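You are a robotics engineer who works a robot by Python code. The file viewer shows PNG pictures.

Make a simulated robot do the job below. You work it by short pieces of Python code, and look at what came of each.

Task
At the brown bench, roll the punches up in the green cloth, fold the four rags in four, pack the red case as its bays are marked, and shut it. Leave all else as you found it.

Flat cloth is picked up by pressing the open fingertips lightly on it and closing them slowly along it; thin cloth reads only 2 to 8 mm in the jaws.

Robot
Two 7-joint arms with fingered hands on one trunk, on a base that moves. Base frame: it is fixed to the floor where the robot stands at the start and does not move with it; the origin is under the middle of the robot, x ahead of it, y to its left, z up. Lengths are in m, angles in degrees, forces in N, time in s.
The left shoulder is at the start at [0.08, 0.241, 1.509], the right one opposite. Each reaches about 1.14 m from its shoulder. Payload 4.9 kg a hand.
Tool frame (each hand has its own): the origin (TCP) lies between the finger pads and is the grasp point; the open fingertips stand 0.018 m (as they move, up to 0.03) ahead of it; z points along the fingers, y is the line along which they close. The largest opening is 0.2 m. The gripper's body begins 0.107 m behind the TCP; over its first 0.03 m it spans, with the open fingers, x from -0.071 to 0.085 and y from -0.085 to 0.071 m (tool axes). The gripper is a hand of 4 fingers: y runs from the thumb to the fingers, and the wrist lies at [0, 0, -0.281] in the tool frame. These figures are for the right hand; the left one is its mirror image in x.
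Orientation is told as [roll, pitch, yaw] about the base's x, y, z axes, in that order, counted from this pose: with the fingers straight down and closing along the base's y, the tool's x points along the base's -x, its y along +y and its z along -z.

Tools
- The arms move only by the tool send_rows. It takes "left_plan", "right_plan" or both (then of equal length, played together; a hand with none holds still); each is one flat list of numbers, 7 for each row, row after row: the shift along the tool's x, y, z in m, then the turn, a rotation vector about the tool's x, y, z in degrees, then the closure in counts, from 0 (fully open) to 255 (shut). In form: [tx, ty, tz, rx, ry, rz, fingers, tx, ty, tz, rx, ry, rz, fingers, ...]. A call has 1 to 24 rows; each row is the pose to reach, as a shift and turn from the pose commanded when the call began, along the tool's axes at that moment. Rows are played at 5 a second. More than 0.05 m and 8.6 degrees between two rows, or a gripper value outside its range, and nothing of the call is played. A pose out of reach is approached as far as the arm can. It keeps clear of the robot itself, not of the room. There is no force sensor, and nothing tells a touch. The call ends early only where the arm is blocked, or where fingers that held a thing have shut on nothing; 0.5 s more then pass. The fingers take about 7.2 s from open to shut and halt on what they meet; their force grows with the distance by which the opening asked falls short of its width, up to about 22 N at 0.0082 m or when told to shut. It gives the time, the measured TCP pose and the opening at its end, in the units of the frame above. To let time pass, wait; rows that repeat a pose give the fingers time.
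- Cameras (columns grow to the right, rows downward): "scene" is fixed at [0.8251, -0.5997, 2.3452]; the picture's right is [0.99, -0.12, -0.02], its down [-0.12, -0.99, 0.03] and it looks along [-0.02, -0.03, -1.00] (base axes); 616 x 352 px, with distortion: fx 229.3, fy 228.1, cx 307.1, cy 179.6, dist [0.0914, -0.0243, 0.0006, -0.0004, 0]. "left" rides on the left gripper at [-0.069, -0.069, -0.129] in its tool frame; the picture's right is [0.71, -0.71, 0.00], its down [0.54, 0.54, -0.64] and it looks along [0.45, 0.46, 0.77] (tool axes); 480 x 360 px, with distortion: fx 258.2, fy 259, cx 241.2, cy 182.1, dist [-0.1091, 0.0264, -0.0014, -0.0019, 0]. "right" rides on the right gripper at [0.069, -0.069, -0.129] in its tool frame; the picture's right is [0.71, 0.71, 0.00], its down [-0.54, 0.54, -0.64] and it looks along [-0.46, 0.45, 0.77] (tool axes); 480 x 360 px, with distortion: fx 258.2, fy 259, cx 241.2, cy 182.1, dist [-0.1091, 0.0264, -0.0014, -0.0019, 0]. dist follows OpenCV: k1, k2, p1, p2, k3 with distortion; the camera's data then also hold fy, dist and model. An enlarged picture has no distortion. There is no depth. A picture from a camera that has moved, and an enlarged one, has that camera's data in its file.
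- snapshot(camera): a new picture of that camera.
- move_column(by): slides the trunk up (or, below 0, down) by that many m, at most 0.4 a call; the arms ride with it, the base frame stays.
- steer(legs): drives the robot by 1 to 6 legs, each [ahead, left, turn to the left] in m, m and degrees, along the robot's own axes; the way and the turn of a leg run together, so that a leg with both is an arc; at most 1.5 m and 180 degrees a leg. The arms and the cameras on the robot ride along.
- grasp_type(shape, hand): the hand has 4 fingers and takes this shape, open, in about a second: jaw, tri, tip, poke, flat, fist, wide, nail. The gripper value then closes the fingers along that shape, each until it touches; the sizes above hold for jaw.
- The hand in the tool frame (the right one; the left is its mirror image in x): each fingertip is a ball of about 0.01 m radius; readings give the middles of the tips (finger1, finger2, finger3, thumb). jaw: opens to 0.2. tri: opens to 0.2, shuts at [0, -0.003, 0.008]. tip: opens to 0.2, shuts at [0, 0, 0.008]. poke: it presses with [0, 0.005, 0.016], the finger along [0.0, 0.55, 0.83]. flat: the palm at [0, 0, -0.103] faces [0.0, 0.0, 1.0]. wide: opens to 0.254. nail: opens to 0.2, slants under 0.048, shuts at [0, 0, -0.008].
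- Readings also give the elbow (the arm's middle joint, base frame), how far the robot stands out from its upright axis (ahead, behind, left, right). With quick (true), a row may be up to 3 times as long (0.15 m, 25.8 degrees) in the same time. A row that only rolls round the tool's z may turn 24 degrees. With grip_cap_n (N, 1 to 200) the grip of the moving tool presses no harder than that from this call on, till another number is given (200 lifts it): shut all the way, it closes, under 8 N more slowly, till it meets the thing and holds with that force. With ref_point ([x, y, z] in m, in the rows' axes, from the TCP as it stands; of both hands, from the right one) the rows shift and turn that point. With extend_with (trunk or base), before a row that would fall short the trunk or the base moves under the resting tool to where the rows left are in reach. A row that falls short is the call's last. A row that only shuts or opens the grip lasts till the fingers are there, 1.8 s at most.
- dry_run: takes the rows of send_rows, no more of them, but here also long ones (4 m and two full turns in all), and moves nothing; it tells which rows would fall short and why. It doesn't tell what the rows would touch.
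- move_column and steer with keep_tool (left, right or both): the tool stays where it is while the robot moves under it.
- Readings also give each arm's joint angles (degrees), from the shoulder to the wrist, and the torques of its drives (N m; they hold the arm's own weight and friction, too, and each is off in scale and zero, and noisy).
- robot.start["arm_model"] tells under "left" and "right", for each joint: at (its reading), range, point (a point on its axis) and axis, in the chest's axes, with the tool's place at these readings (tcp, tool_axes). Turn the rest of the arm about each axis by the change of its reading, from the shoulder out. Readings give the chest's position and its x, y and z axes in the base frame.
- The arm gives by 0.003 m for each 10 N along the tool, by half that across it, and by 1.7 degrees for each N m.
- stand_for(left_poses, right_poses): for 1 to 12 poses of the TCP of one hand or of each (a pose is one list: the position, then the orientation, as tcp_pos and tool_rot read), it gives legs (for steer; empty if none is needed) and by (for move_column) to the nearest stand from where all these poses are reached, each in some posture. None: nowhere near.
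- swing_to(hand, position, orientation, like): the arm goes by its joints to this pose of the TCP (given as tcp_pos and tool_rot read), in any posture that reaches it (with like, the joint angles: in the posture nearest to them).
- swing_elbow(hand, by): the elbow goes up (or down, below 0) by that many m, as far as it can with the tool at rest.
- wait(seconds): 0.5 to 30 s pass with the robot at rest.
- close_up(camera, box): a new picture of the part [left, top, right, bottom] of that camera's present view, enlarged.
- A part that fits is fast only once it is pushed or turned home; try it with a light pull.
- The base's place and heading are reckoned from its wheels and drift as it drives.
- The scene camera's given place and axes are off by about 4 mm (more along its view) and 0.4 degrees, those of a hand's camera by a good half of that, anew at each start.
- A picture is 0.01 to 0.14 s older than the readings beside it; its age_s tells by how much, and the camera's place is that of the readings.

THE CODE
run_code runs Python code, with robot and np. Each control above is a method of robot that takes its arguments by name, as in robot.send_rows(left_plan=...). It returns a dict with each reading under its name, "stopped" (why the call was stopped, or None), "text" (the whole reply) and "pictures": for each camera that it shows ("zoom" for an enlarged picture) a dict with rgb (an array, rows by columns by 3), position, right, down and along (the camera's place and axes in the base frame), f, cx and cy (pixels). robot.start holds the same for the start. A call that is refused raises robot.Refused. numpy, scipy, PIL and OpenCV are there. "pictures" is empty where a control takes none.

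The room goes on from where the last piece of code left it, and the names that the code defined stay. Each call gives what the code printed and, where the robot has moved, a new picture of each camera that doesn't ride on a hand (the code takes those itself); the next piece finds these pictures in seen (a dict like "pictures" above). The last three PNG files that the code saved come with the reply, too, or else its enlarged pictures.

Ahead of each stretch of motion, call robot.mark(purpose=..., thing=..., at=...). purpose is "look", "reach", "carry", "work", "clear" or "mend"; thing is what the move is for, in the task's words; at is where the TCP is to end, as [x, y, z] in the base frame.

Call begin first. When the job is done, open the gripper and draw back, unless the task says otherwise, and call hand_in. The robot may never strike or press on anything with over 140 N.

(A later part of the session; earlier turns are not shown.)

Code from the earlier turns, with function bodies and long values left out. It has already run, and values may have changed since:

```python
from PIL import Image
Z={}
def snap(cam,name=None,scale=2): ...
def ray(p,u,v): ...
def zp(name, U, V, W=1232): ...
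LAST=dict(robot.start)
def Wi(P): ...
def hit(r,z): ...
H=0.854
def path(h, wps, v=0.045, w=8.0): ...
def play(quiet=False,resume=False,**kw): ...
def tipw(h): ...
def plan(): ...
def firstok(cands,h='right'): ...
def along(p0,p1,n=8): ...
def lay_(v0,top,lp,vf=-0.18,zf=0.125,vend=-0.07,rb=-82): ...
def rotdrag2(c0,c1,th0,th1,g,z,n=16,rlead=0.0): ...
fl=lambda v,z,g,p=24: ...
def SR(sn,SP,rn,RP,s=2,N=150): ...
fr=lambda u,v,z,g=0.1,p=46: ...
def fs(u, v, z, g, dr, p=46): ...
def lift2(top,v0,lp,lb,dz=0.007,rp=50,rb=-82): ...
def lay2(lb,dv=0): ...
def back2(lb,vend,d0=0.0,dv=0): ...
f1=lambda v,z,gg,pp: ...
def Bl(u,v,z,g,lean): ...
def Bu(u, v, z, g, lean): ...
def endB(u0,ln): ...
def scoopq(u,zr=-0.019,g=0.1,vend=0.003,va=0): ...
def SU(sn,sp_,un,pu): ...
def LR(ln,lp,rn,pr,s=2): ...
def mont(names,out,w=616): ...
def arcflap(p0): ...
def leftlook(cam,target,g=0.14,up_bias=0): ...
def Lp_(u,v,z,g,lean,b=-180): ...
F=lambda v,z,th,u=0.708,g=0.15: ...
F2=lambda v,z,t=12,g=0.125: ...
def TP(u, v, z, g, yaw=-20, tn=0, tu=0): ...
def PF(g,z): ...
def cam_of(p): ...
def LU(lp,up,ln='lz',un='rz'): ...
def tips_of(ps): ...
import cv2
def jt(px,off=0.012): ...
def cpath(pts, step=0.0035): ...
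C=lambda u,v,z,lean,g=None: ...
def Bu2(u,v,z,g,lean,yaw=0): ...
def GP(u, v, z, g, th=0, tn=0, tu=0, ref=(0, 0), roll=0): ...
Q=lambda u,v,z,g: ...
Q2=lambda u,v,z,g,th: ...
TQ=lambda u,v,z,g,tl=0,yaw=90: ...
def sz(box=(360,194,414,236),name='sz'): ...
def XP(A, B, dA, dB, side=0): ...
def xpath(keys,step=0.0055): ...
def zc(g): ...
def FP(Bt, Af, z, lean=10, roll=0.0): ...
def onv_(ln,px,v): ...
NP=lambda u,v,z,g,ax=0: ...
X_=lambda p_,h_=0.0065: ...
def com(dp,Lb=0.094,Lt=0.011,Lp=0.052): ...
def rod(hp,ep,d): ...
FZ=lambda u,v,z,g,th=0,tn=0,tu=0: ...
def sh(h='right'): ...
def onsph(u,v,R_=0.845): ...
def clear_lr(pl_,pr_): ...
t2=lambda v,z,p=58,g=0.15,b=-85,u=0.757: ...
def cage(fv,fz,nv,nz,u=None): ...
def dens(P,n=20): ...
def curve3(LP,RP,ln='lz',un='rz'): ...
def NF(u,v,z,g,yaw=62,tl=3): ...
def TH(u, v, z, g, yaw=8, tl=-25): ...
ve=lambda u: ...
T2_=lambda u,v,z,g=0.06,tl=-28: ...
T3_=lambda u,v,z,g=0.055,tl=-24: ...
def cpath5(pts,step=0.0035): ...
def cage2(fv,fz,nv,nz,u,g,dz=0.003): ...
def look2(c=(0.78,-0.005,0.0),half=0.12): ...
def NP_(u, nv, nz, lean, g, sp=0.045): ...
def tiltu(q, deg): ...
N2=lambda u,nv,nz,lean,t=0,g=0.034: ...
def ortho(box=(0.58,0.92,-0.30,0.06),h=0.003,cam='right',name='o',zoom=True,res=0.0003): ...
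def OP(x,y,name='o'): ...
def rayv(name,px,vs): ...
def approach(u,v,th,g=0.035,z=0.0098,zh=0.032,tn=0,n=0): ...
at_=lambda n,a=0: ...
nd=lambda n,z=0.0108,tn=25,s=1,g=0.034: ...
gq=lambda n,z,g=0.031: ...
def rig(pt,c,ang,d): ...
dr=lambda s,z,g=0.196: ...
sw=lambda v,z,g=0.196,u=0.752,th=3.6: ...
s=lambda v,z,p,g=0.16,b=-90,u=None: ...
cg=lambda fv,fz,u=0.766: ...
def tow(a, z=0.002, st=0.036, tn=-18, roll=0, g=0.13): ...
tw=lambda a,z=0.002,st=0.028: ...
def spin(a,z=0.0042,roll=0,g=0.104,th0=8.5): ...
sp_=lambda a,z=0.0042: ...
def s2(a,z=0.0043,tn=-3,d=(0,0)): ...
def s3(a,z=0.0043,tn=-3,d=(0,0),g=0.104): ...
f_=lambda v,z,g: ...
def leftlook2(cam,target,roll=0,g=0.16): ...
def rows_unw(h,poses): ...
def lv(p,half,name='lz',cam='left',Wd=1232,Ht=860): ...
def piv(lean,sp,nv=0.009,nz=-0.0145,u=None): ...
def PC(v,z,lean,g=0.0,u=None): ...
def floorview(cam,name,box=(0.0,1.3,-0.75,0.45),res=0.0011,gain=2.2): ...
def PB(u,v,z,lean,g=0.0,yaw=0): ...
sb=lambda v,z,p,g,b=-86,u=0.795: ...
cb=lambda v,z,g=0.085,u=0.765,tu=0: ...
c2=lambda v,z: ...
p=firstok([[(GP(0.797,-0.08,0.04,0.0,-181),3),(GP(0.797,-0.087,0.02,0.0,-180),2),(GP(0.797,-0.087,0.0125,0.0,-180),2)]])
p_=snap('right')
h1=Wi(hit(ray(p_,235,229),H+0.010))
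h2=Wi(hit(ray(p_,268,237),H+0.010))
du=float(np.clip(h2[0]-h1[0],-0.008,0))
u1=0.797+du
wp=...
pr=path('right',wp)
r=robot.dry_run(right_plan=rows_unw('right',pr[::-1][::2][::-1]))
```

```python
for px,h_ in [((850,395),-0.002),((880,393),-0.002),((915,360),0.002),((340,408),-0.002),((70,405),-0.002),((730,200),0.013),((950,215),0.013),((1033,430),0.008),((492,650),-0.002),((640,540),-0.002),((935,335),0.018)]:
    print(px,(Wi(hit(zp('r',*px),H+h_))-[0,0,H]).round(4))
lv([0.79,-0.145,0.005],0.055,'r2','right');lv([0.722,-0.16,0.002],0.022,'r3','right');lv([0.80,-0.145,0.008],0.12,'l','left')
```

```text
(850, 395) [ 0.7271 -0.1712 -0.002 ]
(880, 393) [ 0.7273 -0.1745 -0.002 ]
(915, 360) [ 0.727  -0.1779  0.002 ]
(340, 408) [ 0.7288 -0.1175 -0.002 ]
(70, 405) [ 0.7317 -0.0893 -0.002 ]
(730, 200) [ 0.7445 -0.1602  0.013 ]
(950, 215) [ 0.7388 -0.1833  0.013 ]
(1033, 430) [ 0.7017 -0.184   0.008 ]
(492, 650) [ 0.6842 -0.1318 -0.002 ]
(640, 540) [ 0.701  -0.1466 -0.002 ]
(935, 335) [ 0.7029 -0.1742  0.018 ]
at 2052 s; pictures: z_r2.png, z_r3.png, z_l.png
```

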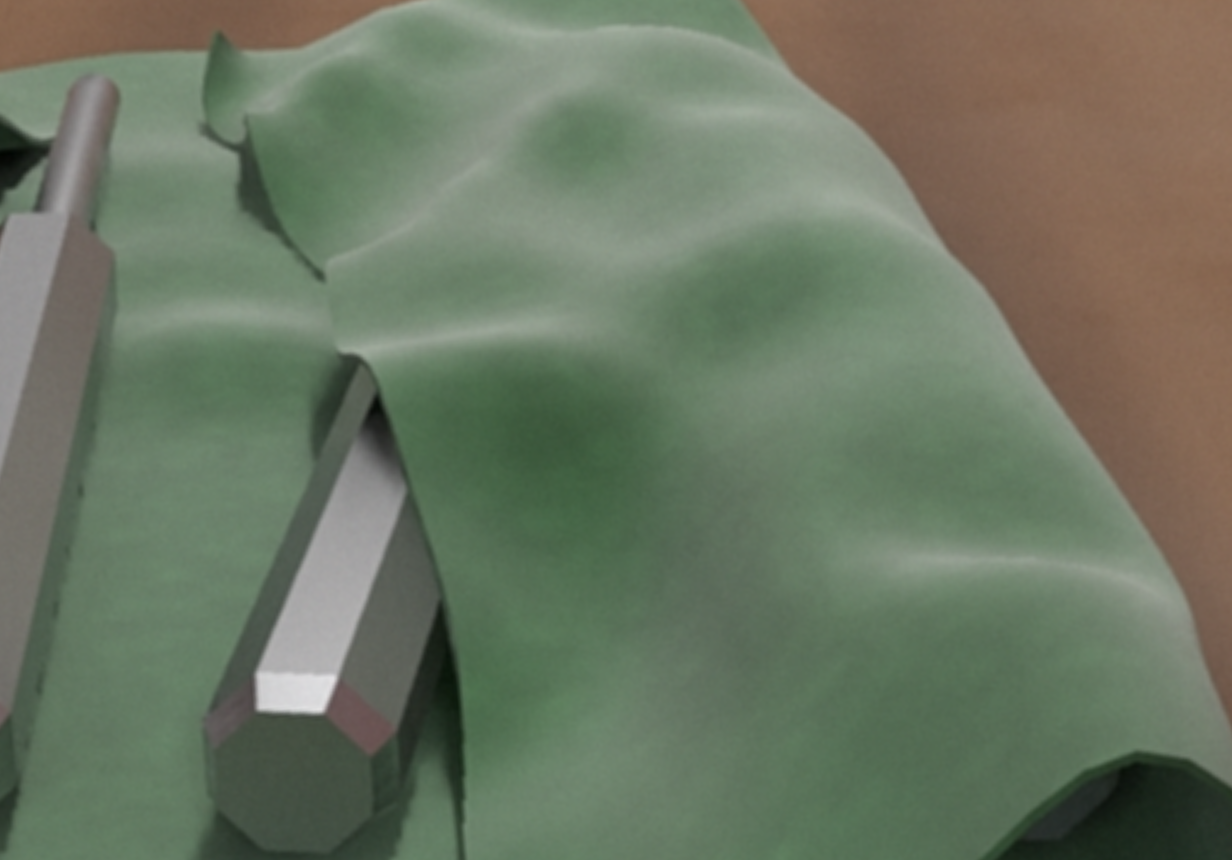

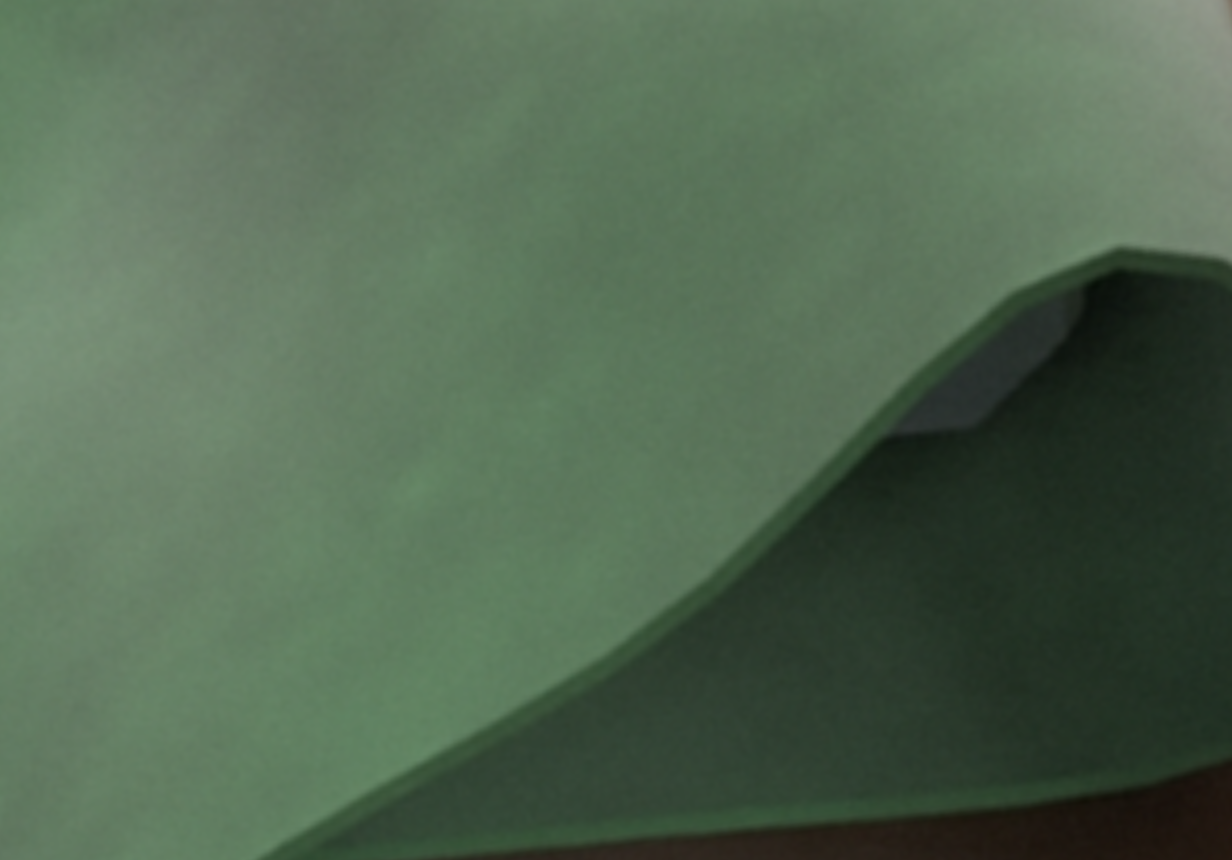

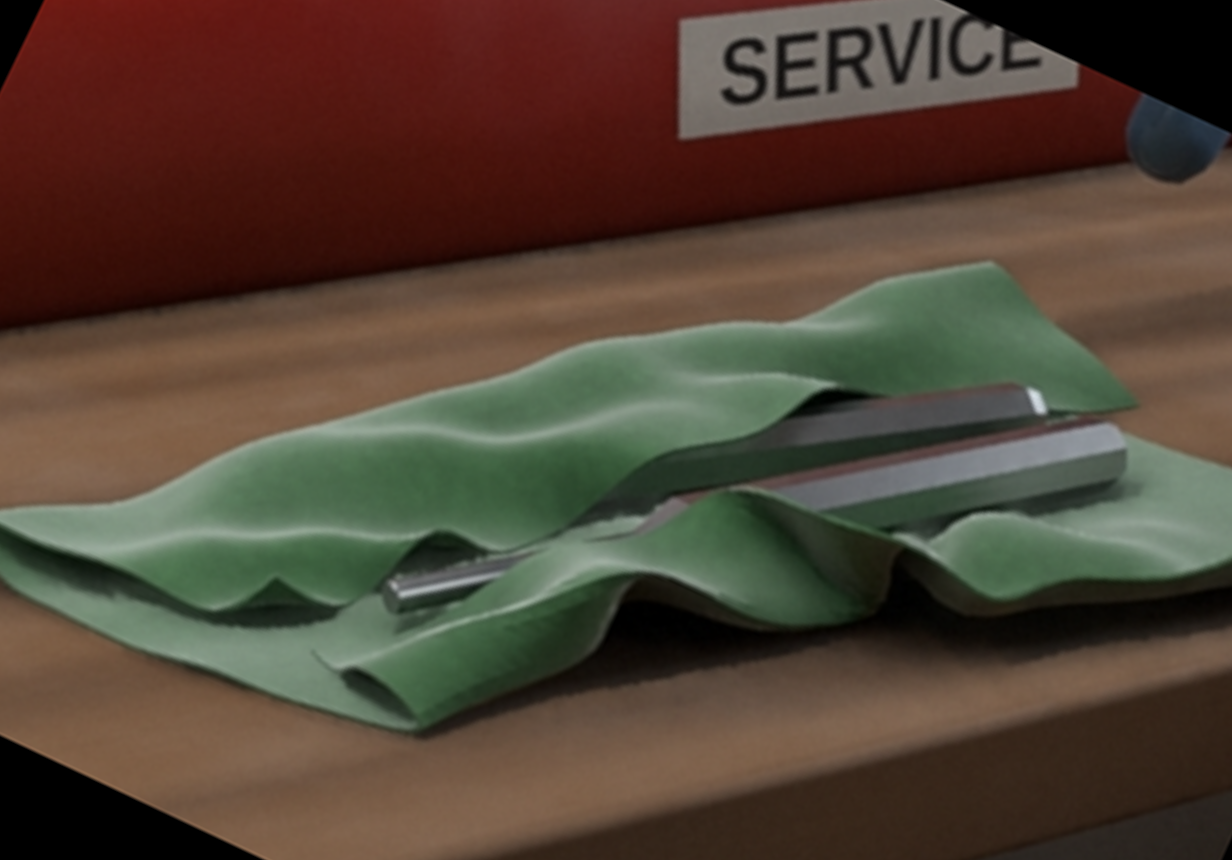

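```python
q=GP(0.66,-0.185,0.056,0.10,30,0,-36);print(cam_of(q),tips_of(q).round(3))
robot.mark(purpose='look',thing='punches in the green cloth',at=list(map(float,q[0])))
p=firstok([[q]])
if p:play(right=p);lv([0.722,-0.16,0.002],0.03,'r3','right')
```

```text
(array([ 0.522, -0.265,  0.109]), array([ 0.85,  0.48, -0.24])) [[ 0.609 -0.166  0.031]
 [ 0.668 -0.132  0.081]
 [ 0.711 -0.204  0.081]
 [ 0.652 -0.238  0.031]]
cand 0 5
right t 2055.2 tcp [ 0.655 -0.188  0.917] err [-1.  -0.5  0.5] gap 0.0969 q [13.7, -30.5, 108.8, 87.6, 64.8, -106.9, -146.3]
at 2055 s; pictures: scene, z_r3.png
```

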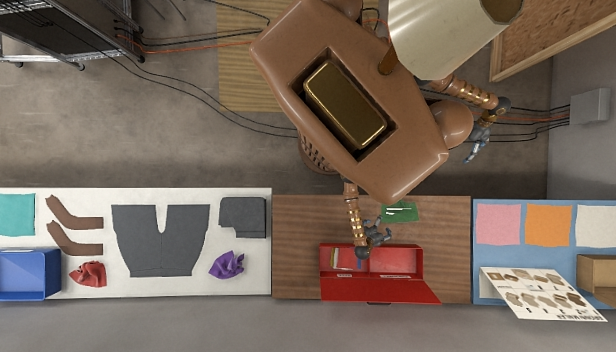

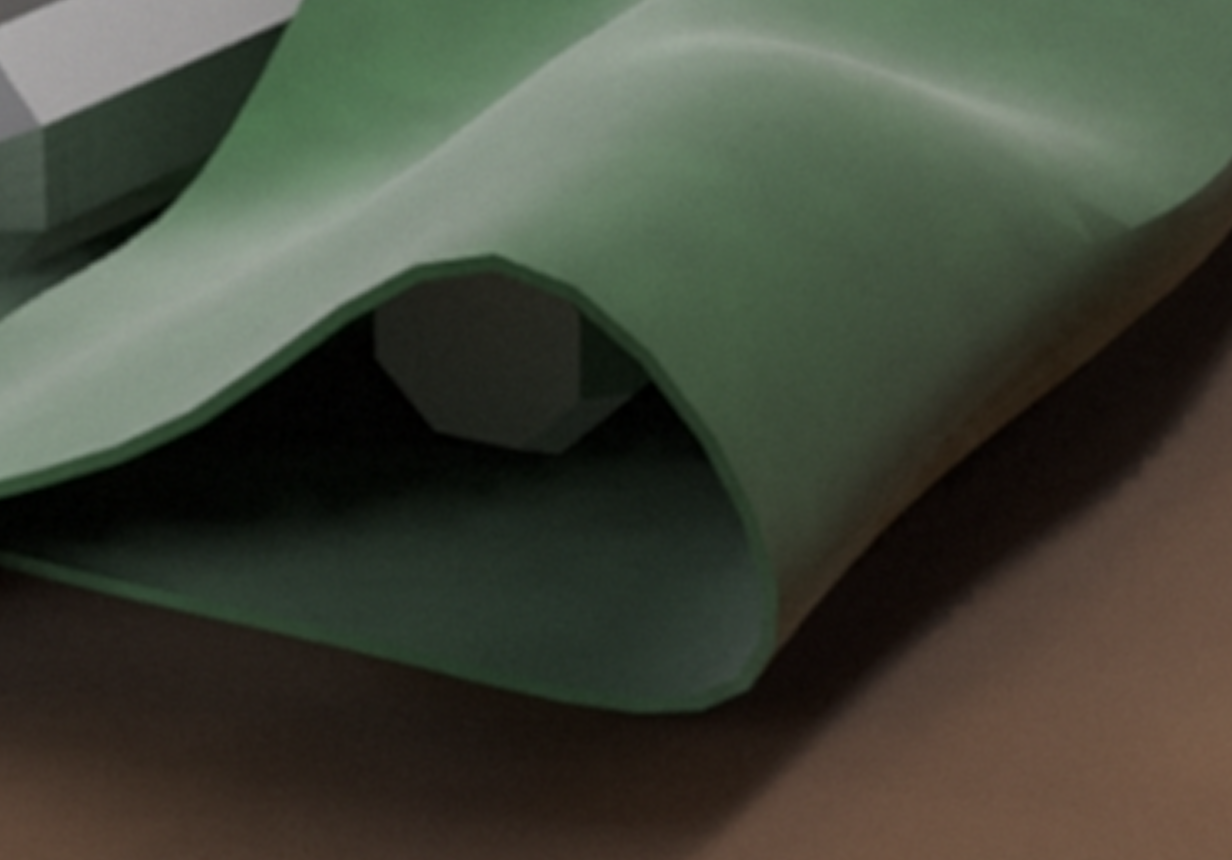

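```python
acc=[]
for i in range(6):
    lv([0.722,-0.16,0.002],0.03,'r3','right');acc.append(Z['r3']['rgb'].astype(float))
a=np.mean(acc,0);a=cv2.GaussianBlur(a,(0,0),2);b=np.clip((a/45)**0.7*255,0,255).astype('u1');Image.fromarray(b).save('z_g.png')
lv([0.80,-0.145,0.005],0.12,'r2','right')
for px in [(437,432),(555,452),(250,420),(150,490),(370,310)]:print(px,(Wi(hit(zp('r3',*px),H-0.002))-[0,0,H]).round(4))
```

```text
(437, 432) [ 0.725  -0.1481 -0.002 ]
(555, 452) [ 0.7258 -0.1545 -0.002 ]
(250, 420) [ 0.7218 -0.1391 -0.002 ]
(150, 490) [ 0.7126 -0.139  -0.002 ]
(370, 310) [ 0.7366 -0.1375 -0.002 ]
at 2055 s; pictures: z_r3.png, z_g.png, z_r2.png
```

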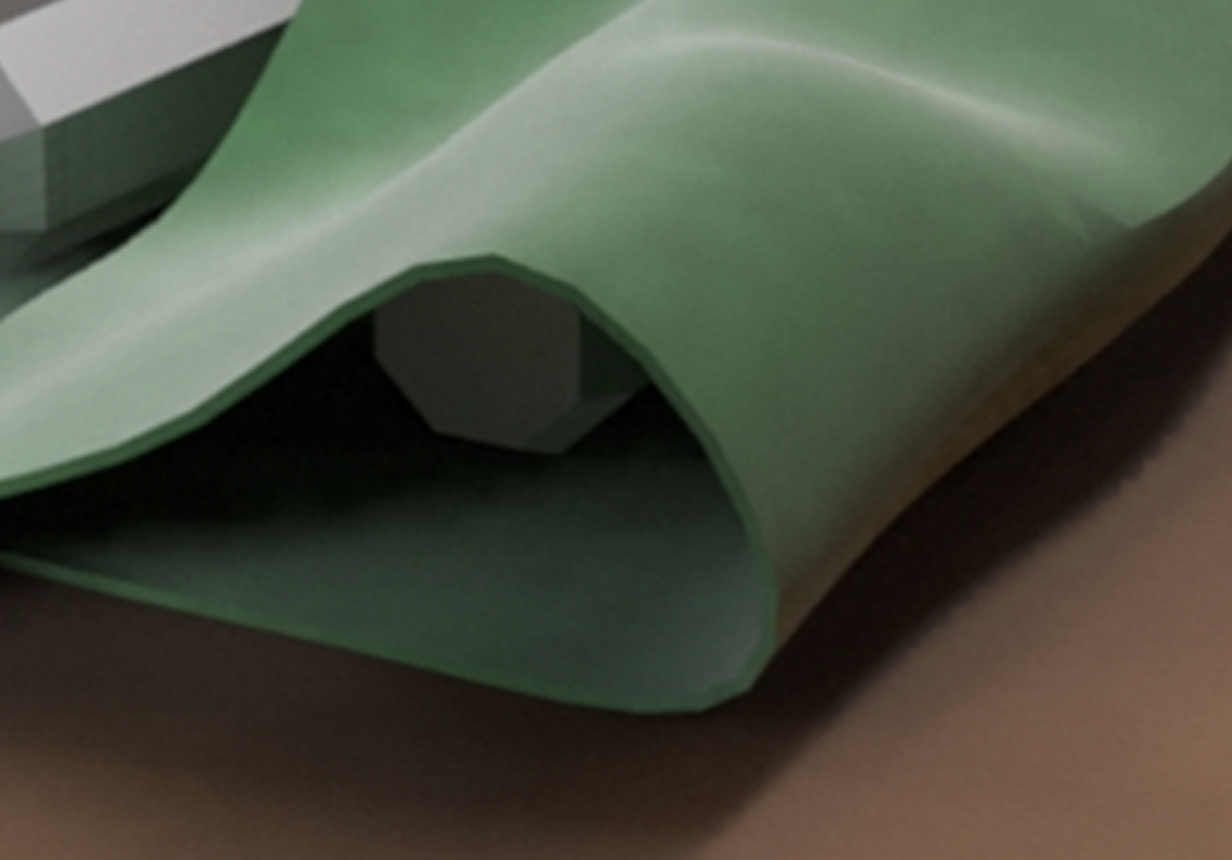

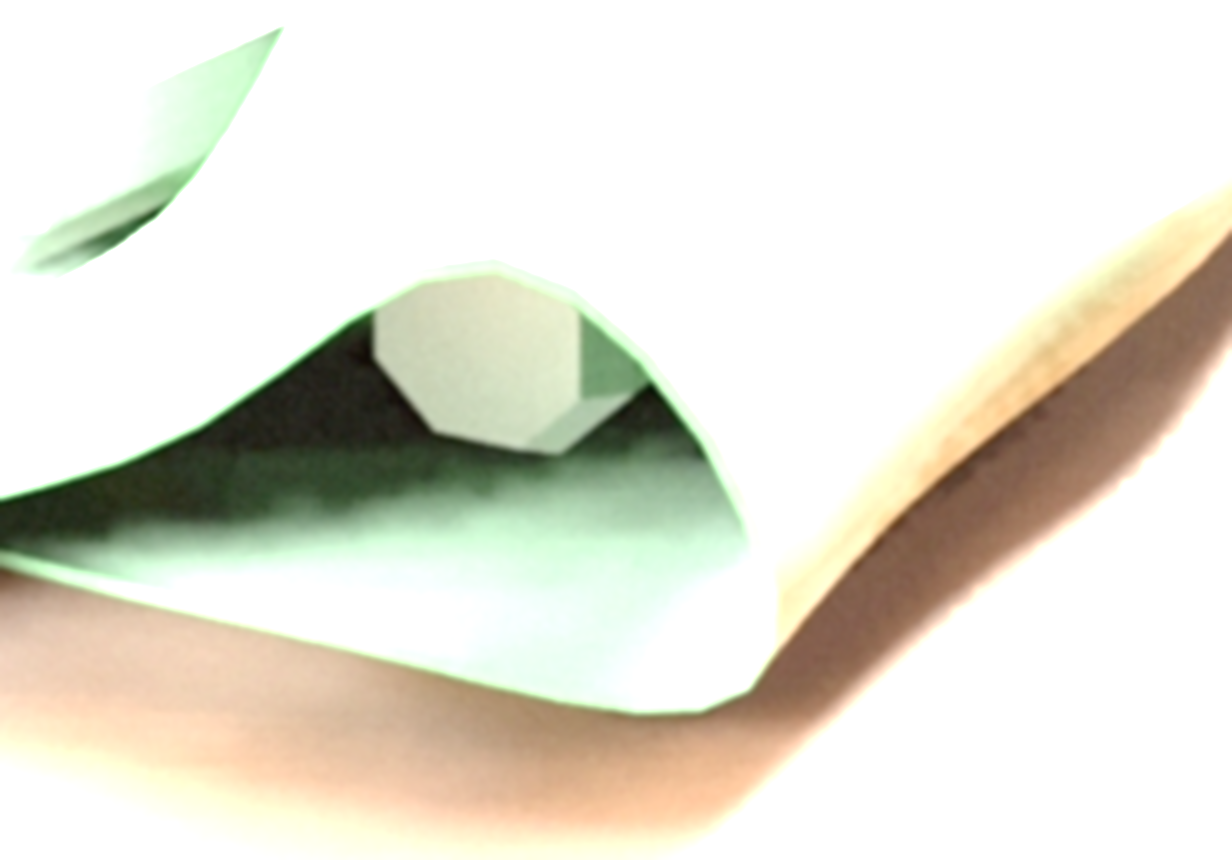

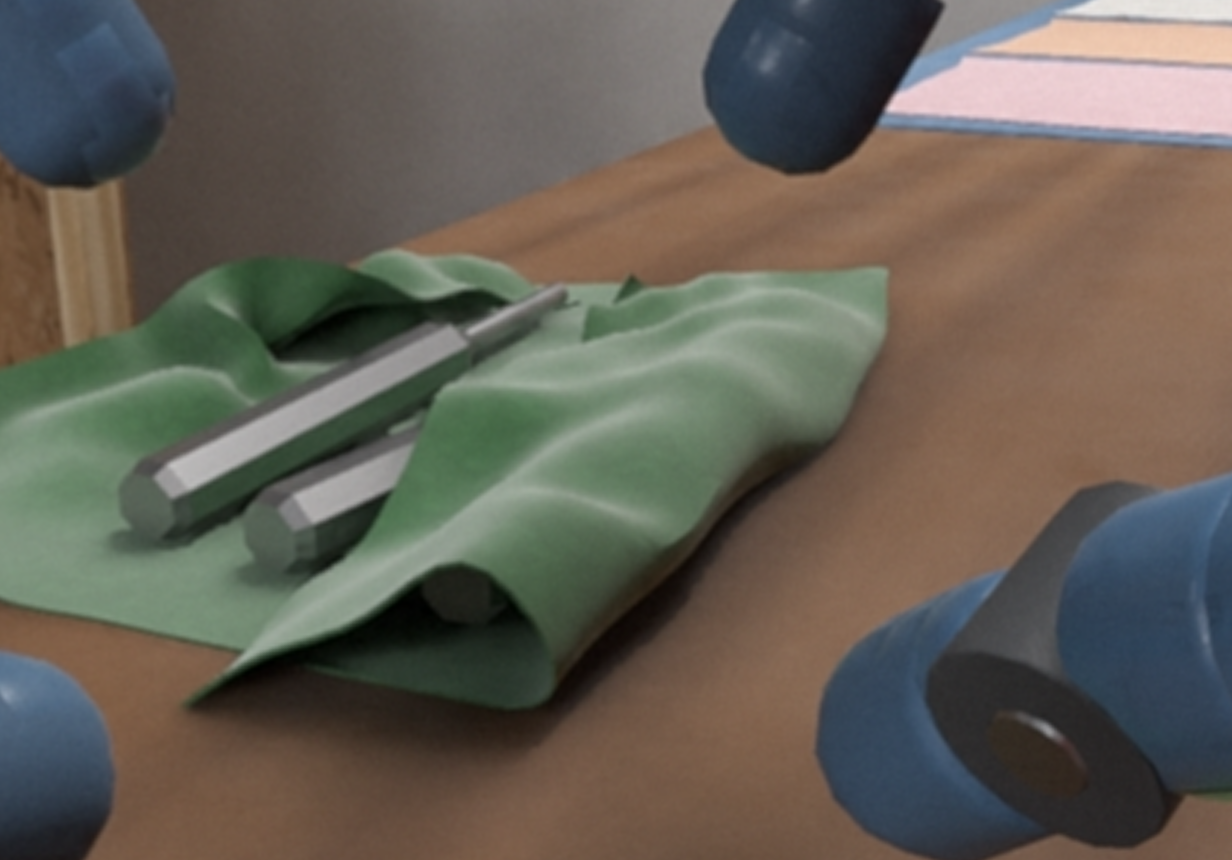

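```python
fl=lambda u,v,z,g=0.05,tn=24:GP(u,v,z,g,0,tn,0,(0,1),0)
robot.mark(purpose='reach',thing='free flap of the green cloth',at=list(map(float,fl(0.865,-0.062,0.03)[0])))
p=firstok([[GP(0.74,-0.12,0.065,0.07,10,10,-14),fl(0.86,-0.062,0.04)]])
play(right=p,resume=True);print(tipw('right'))
ortho((0.68,0.98,-0.20,0.04),0.006,'right','o');lv([0.85,-0.07,0.005],0.10,'l','left')
```

```text
cand 0 8
right t 2058.4 tcp [ 0.8598 -0.0807  0.9121] err [-0.2  0.3  0.9] gap 0.0513 q [58.1, -15.9, 27.3, 124.3, -10.9, -93.7, -88.1]
[[ 0.8351 -0.0612  0.0399]
 [ 0.8841 -0.0615  0.0404]
 [ 0.8848 -0.106   0.0626]
 [ 0.8353 -0.1059  0.0607]]
at 2058 s; pictures: scene, z_o.png, z_l.png
```

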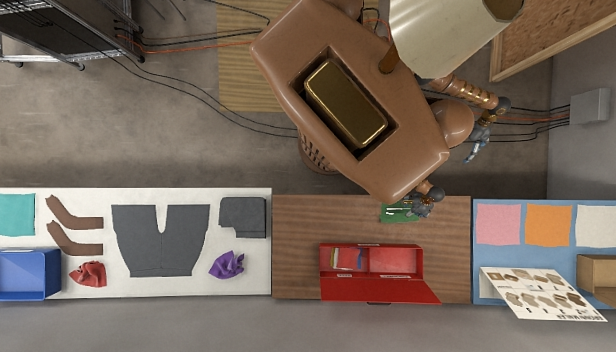

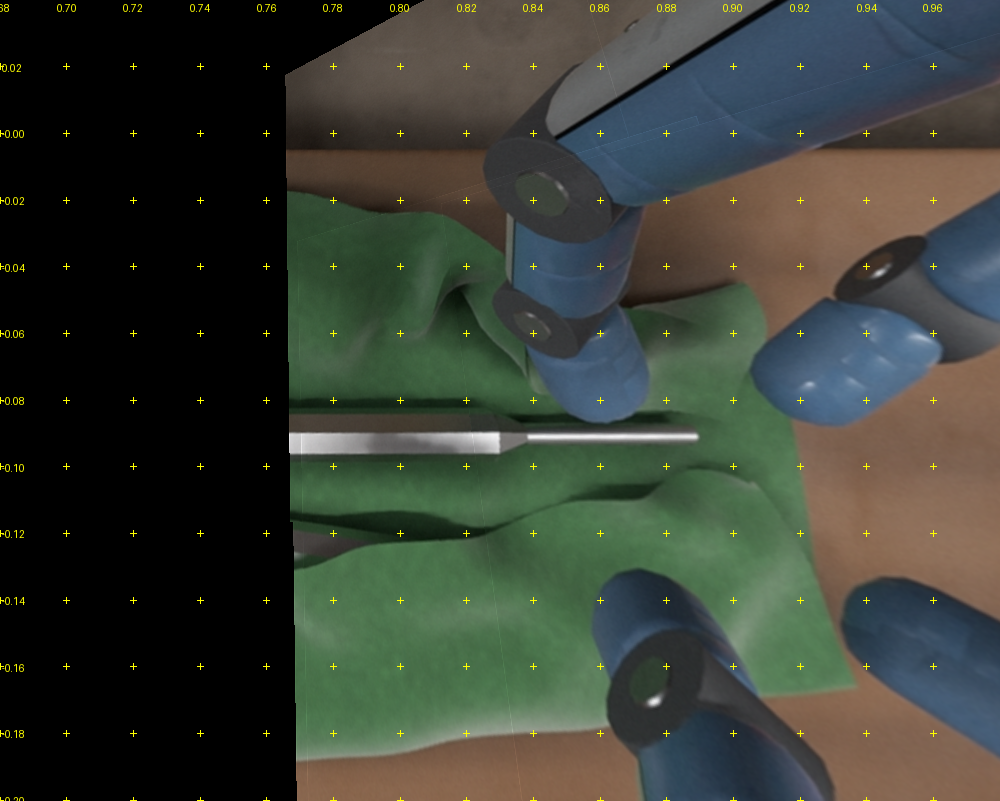

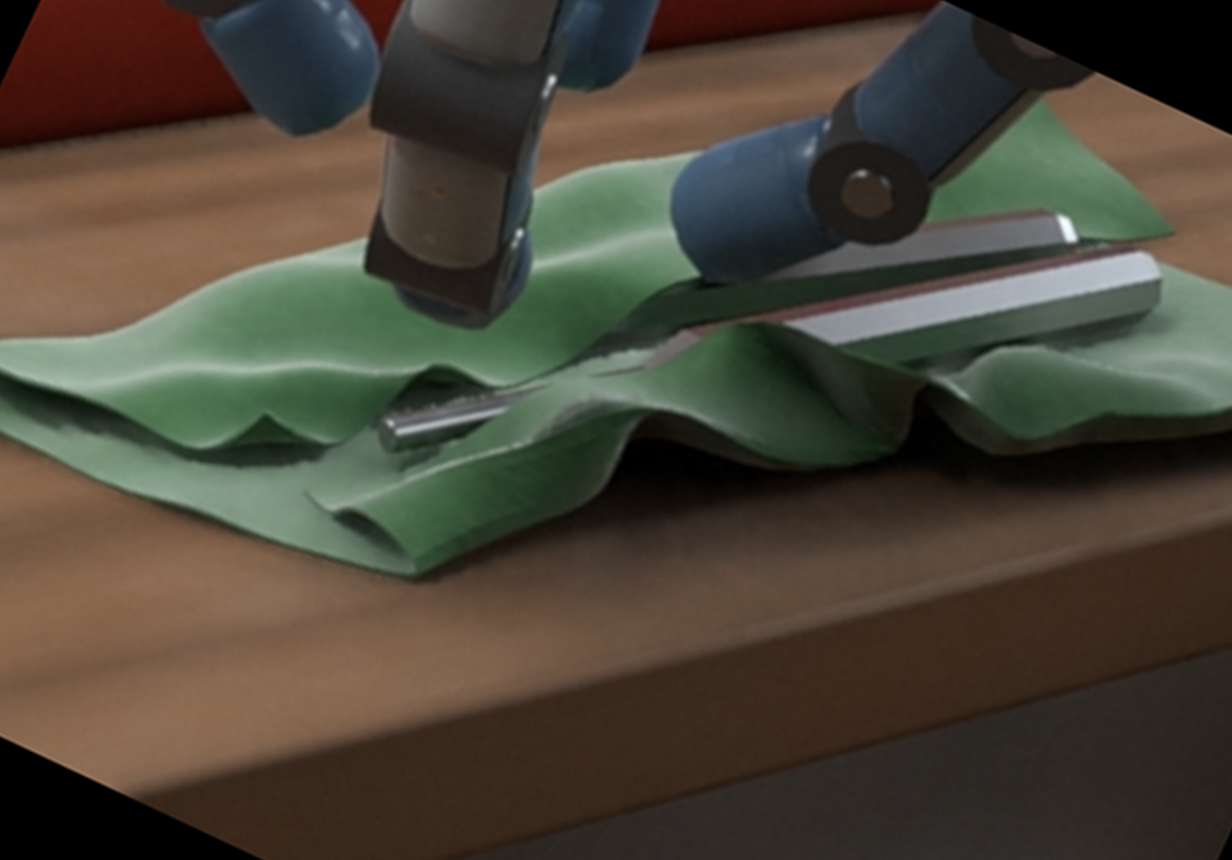

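```python
robot.mark(purpose='work',thing='free flap of the green cloth',at=list(map(float,fl(0.888,-0.005,0.008,0.038)[0])))
p=firstok([[(fl(0.866,-0.070,0.018,0.038),3),(fl(0.866,-0.070,0.0085,0.038),2),(fl(0.876,-0.04,0.008,0.038),4),(fl(0.888,-0.012,0.0075,0.038),4)]])
play(right=p,resume=True);print(tipw('right'))
ortho((0.68,0.98,-0.20,0.04),0.003,'right','o');lv([0.85,-0.06,0.005],0.12,'l','left')
```

```text
cand 0 13
right t 2061.5 tcp [ 0.8878 -0.0277  0.8772] err [-0.2 -0.5  0.2] gap 0.0384 q [57.2, -18.3, 18.7, 122.2, -14.5, -91.3, -78.9]
[[ 0.8678 -0.0131  0.0076]
 [ 0.9086 -0.0121  0.0079]
 [ 0.9083 -0.0495  0.0241]
 [ 0.8673 -0.0497  0.0235]]
at 2061 s; pictures: scene, z_o.png, z_l.png
```

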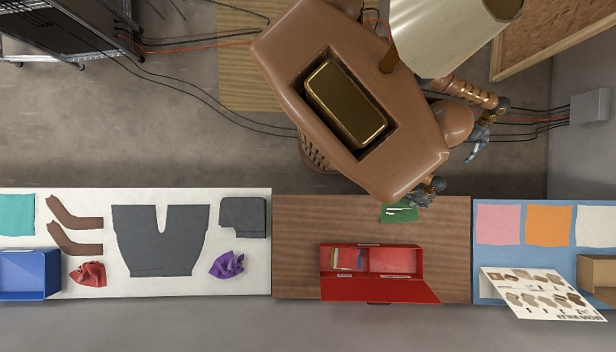

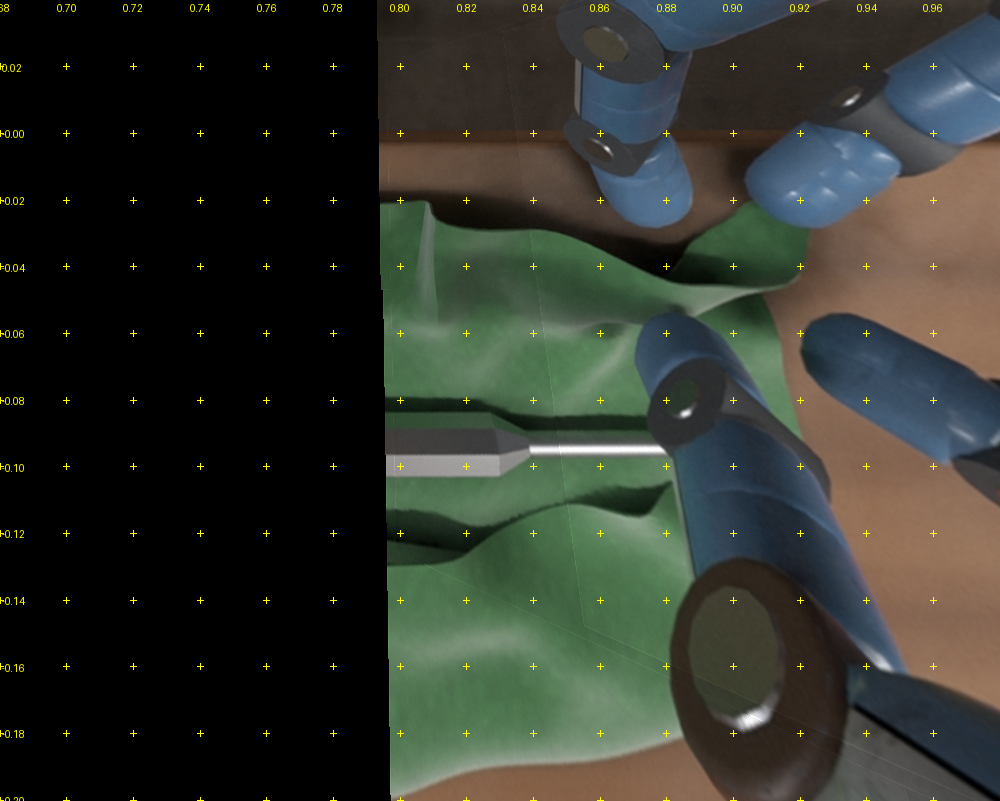

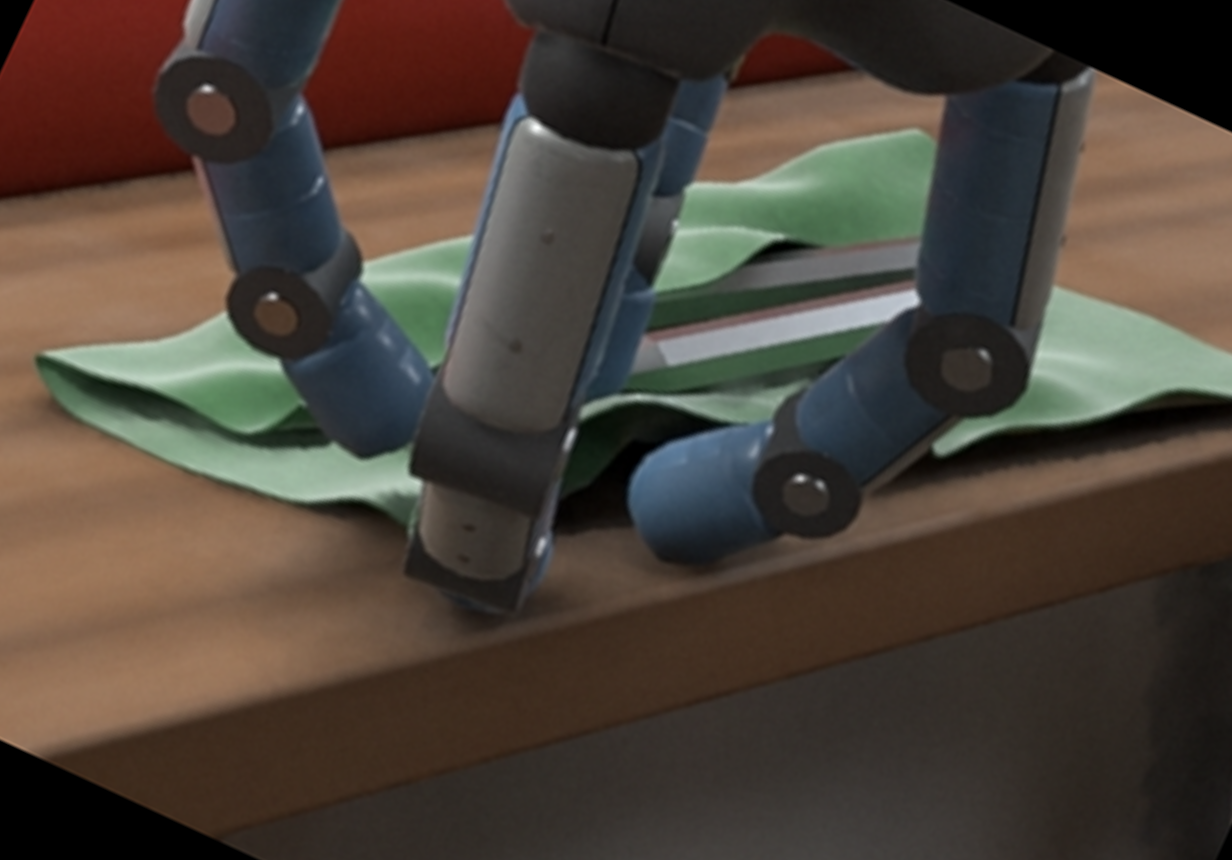

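```python
p=firstok([[(fl(0.893,0.005,0.0075,0.038,12),3),(fl(0.90,0.04,0.004,0.038,8),4),(GP(0.86,-0.01,0.05,0.09,0,14),4)]])
play(right=p,resume=True);print(tipw('right'))
ortho((0.68,0.98,-0.20,0.04),0.003,'right','o');lv([0.83,-0.07,0.005],0.14,'l','left')
```

```text
cand 0 11
right t 2064.3 tcp [ 0.8595 -0.0086  0.9118] err [-0.5 -0.4  0. ] gap 0.0894 q [59.4, -17.4, 23.6, 128.2, -4.1, -103.2, -85.3]
[[ 0.8211  0.0265  0.0401]
 [ 0.8988  0.0276  0.0413]
 [ 0.8978 -0.0472  0.0595]
 [ 0.8214 -0.0475  0.0589]]
at 2064 s; pictures: scene, z_o.png, z_l.png
```

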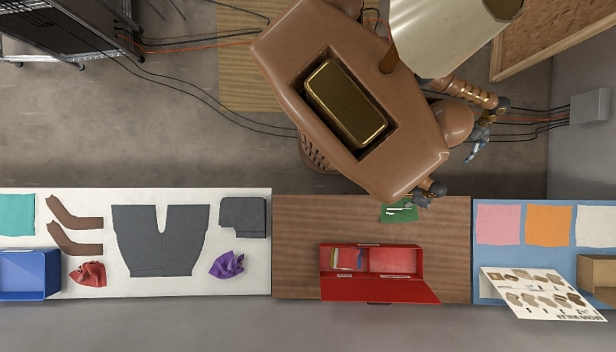

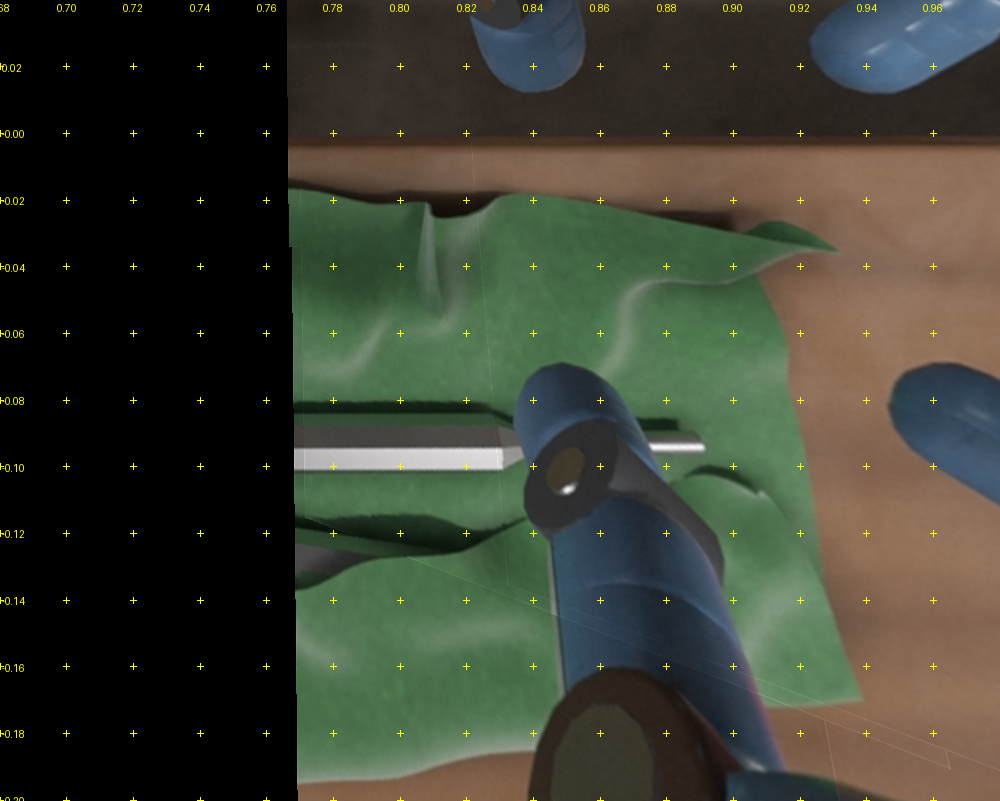

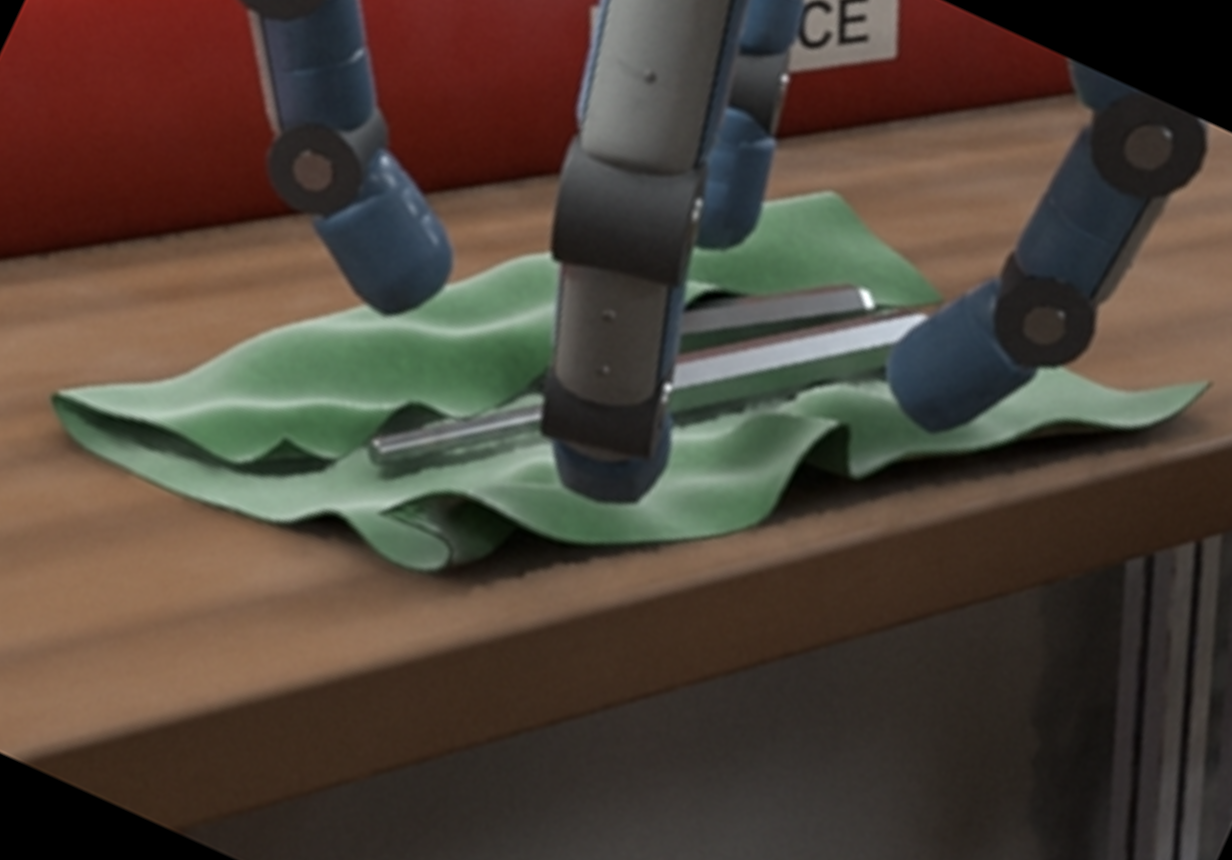

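```python
robot.mark(purpose='work',thing='punches on the green cloth',at=list(map(float,cb(-0.085,0.0095,0.06,0.783)[0])))
p=firstok([[cb(-0.062,0.03,0.06,0.783),(cb(-0.066,0.0095,0.06,0.783),2),(cb(-0.0855,0.0095,0.06,0.783),4),(cb(-0.082,0.025,0.06,0.783),2),(cb(-0.10,0.04,0.06,0.778),2),(cb(-0.160,0.04,0.06,0.77),3)]])
play(right=p,resume=True);print(tipw('right'))
ortho((0.66,0.96,-0.22,0.02),0.008,'right','o');lv([0.80,-0.12,0.005],0.13,'l','left')
```

```text
cand 0 16
right t 2068.0 tcp [ 0.7692 -0.1844  0.9108] err [-0.9 -0.2  0.6] gap 0.0597 q [66.2, -5.8, 45.0, 116.9, -2.3, -95.9, -113.4]
[[ 0.7417 -0.1601  0.0406]
 [ 0.798  -0.1601  0.0407]
 [ 0.797  -0.2129  0.0571]
 [ 0.7414 -0.2142  0.058 ]]
at 2068 s; pictures: scene, z_o.png, z_l.png
```

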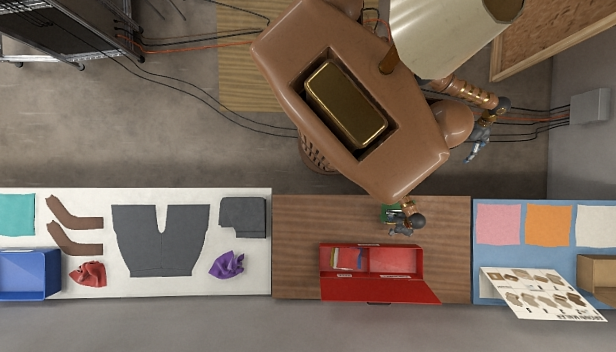

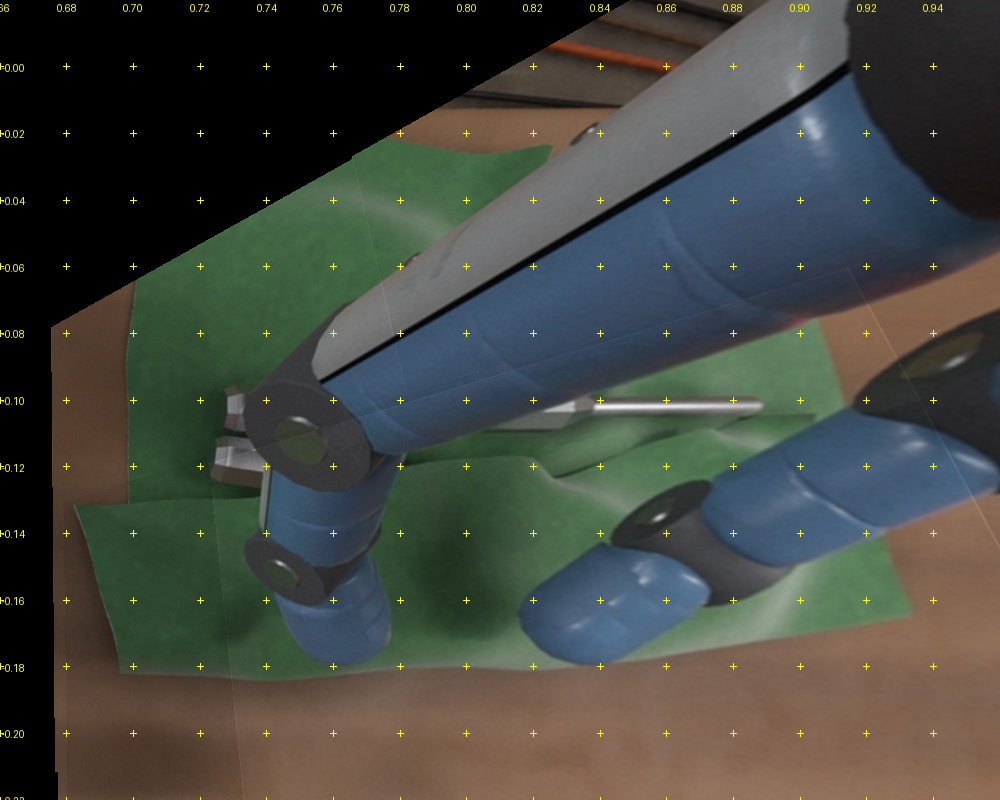

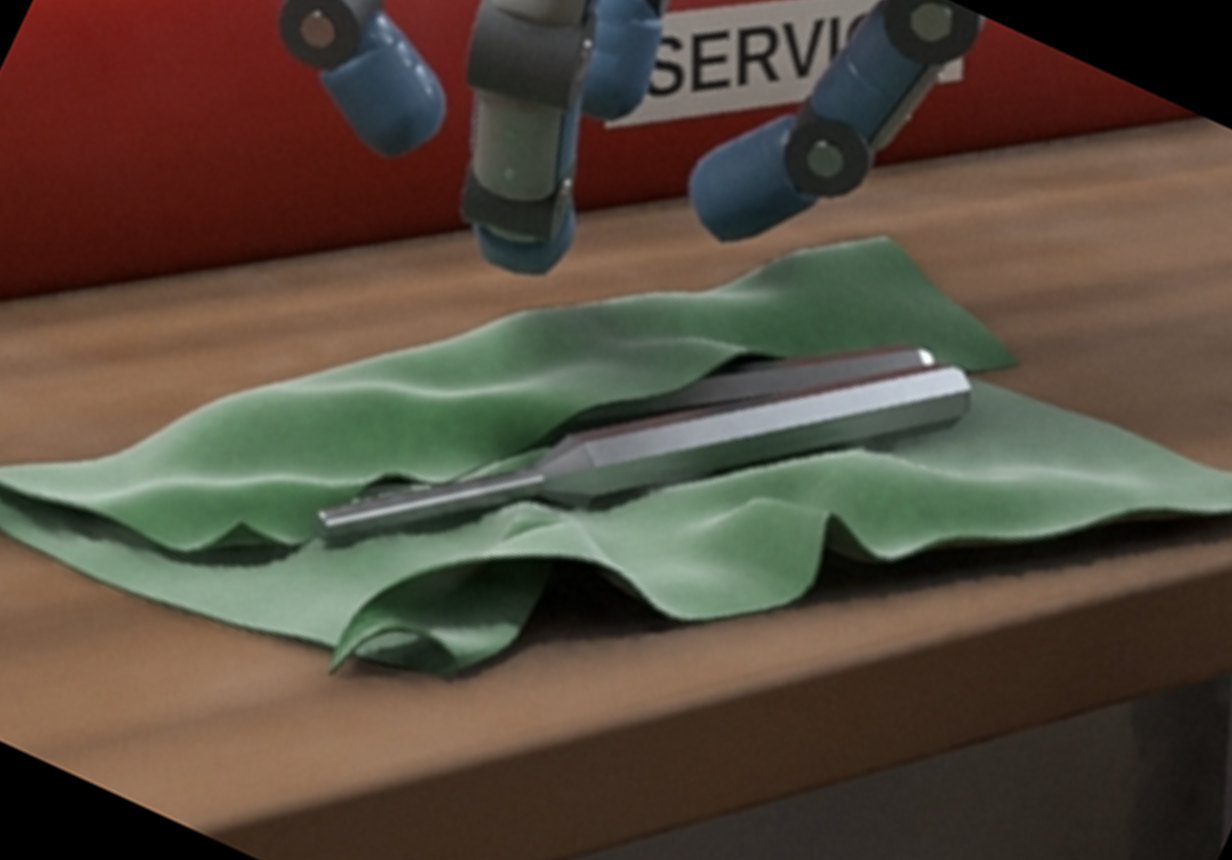

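```python
robot.mark(purpose='work',thing='inner flap of the green cloth',at=list(map(float,cb(-0.142,0.0205,0.055,0.768)[0])))
p=firstok([[(cb(-0.170,0.028,0.055,0.768),2),(cb(-0.169,0.0205,0.055,0.768),2),(cb(-0.143,0.0205,0.055,0.768),6)]])
play(right=p,resume=True);print(tipw('right'))
lv([0.72,-0.125,0.005],0.06,'r','right');lv([0.80,-0.12,0.005],0.13,'l','left')
```

```text
cand 0 10
right t 2070.5 tcp [ 0.767  -0.1662  0.8917] err [-1.1 -0.6  1.5] gap 0.0546 q [65.3, -10.0, 42.7, 117.0, -0.9, -93.2, -109.2]
[[ 0.7408 -0.144   0.0223]
 [ 0.7923 -0.1439  0.0221]
 [ 0.7933 -0.193   0.0385]
 [ 0.7407 -0.1929  0.0381]]
at 2070 s; pictures: scene, z_r.png, z_l.png
```

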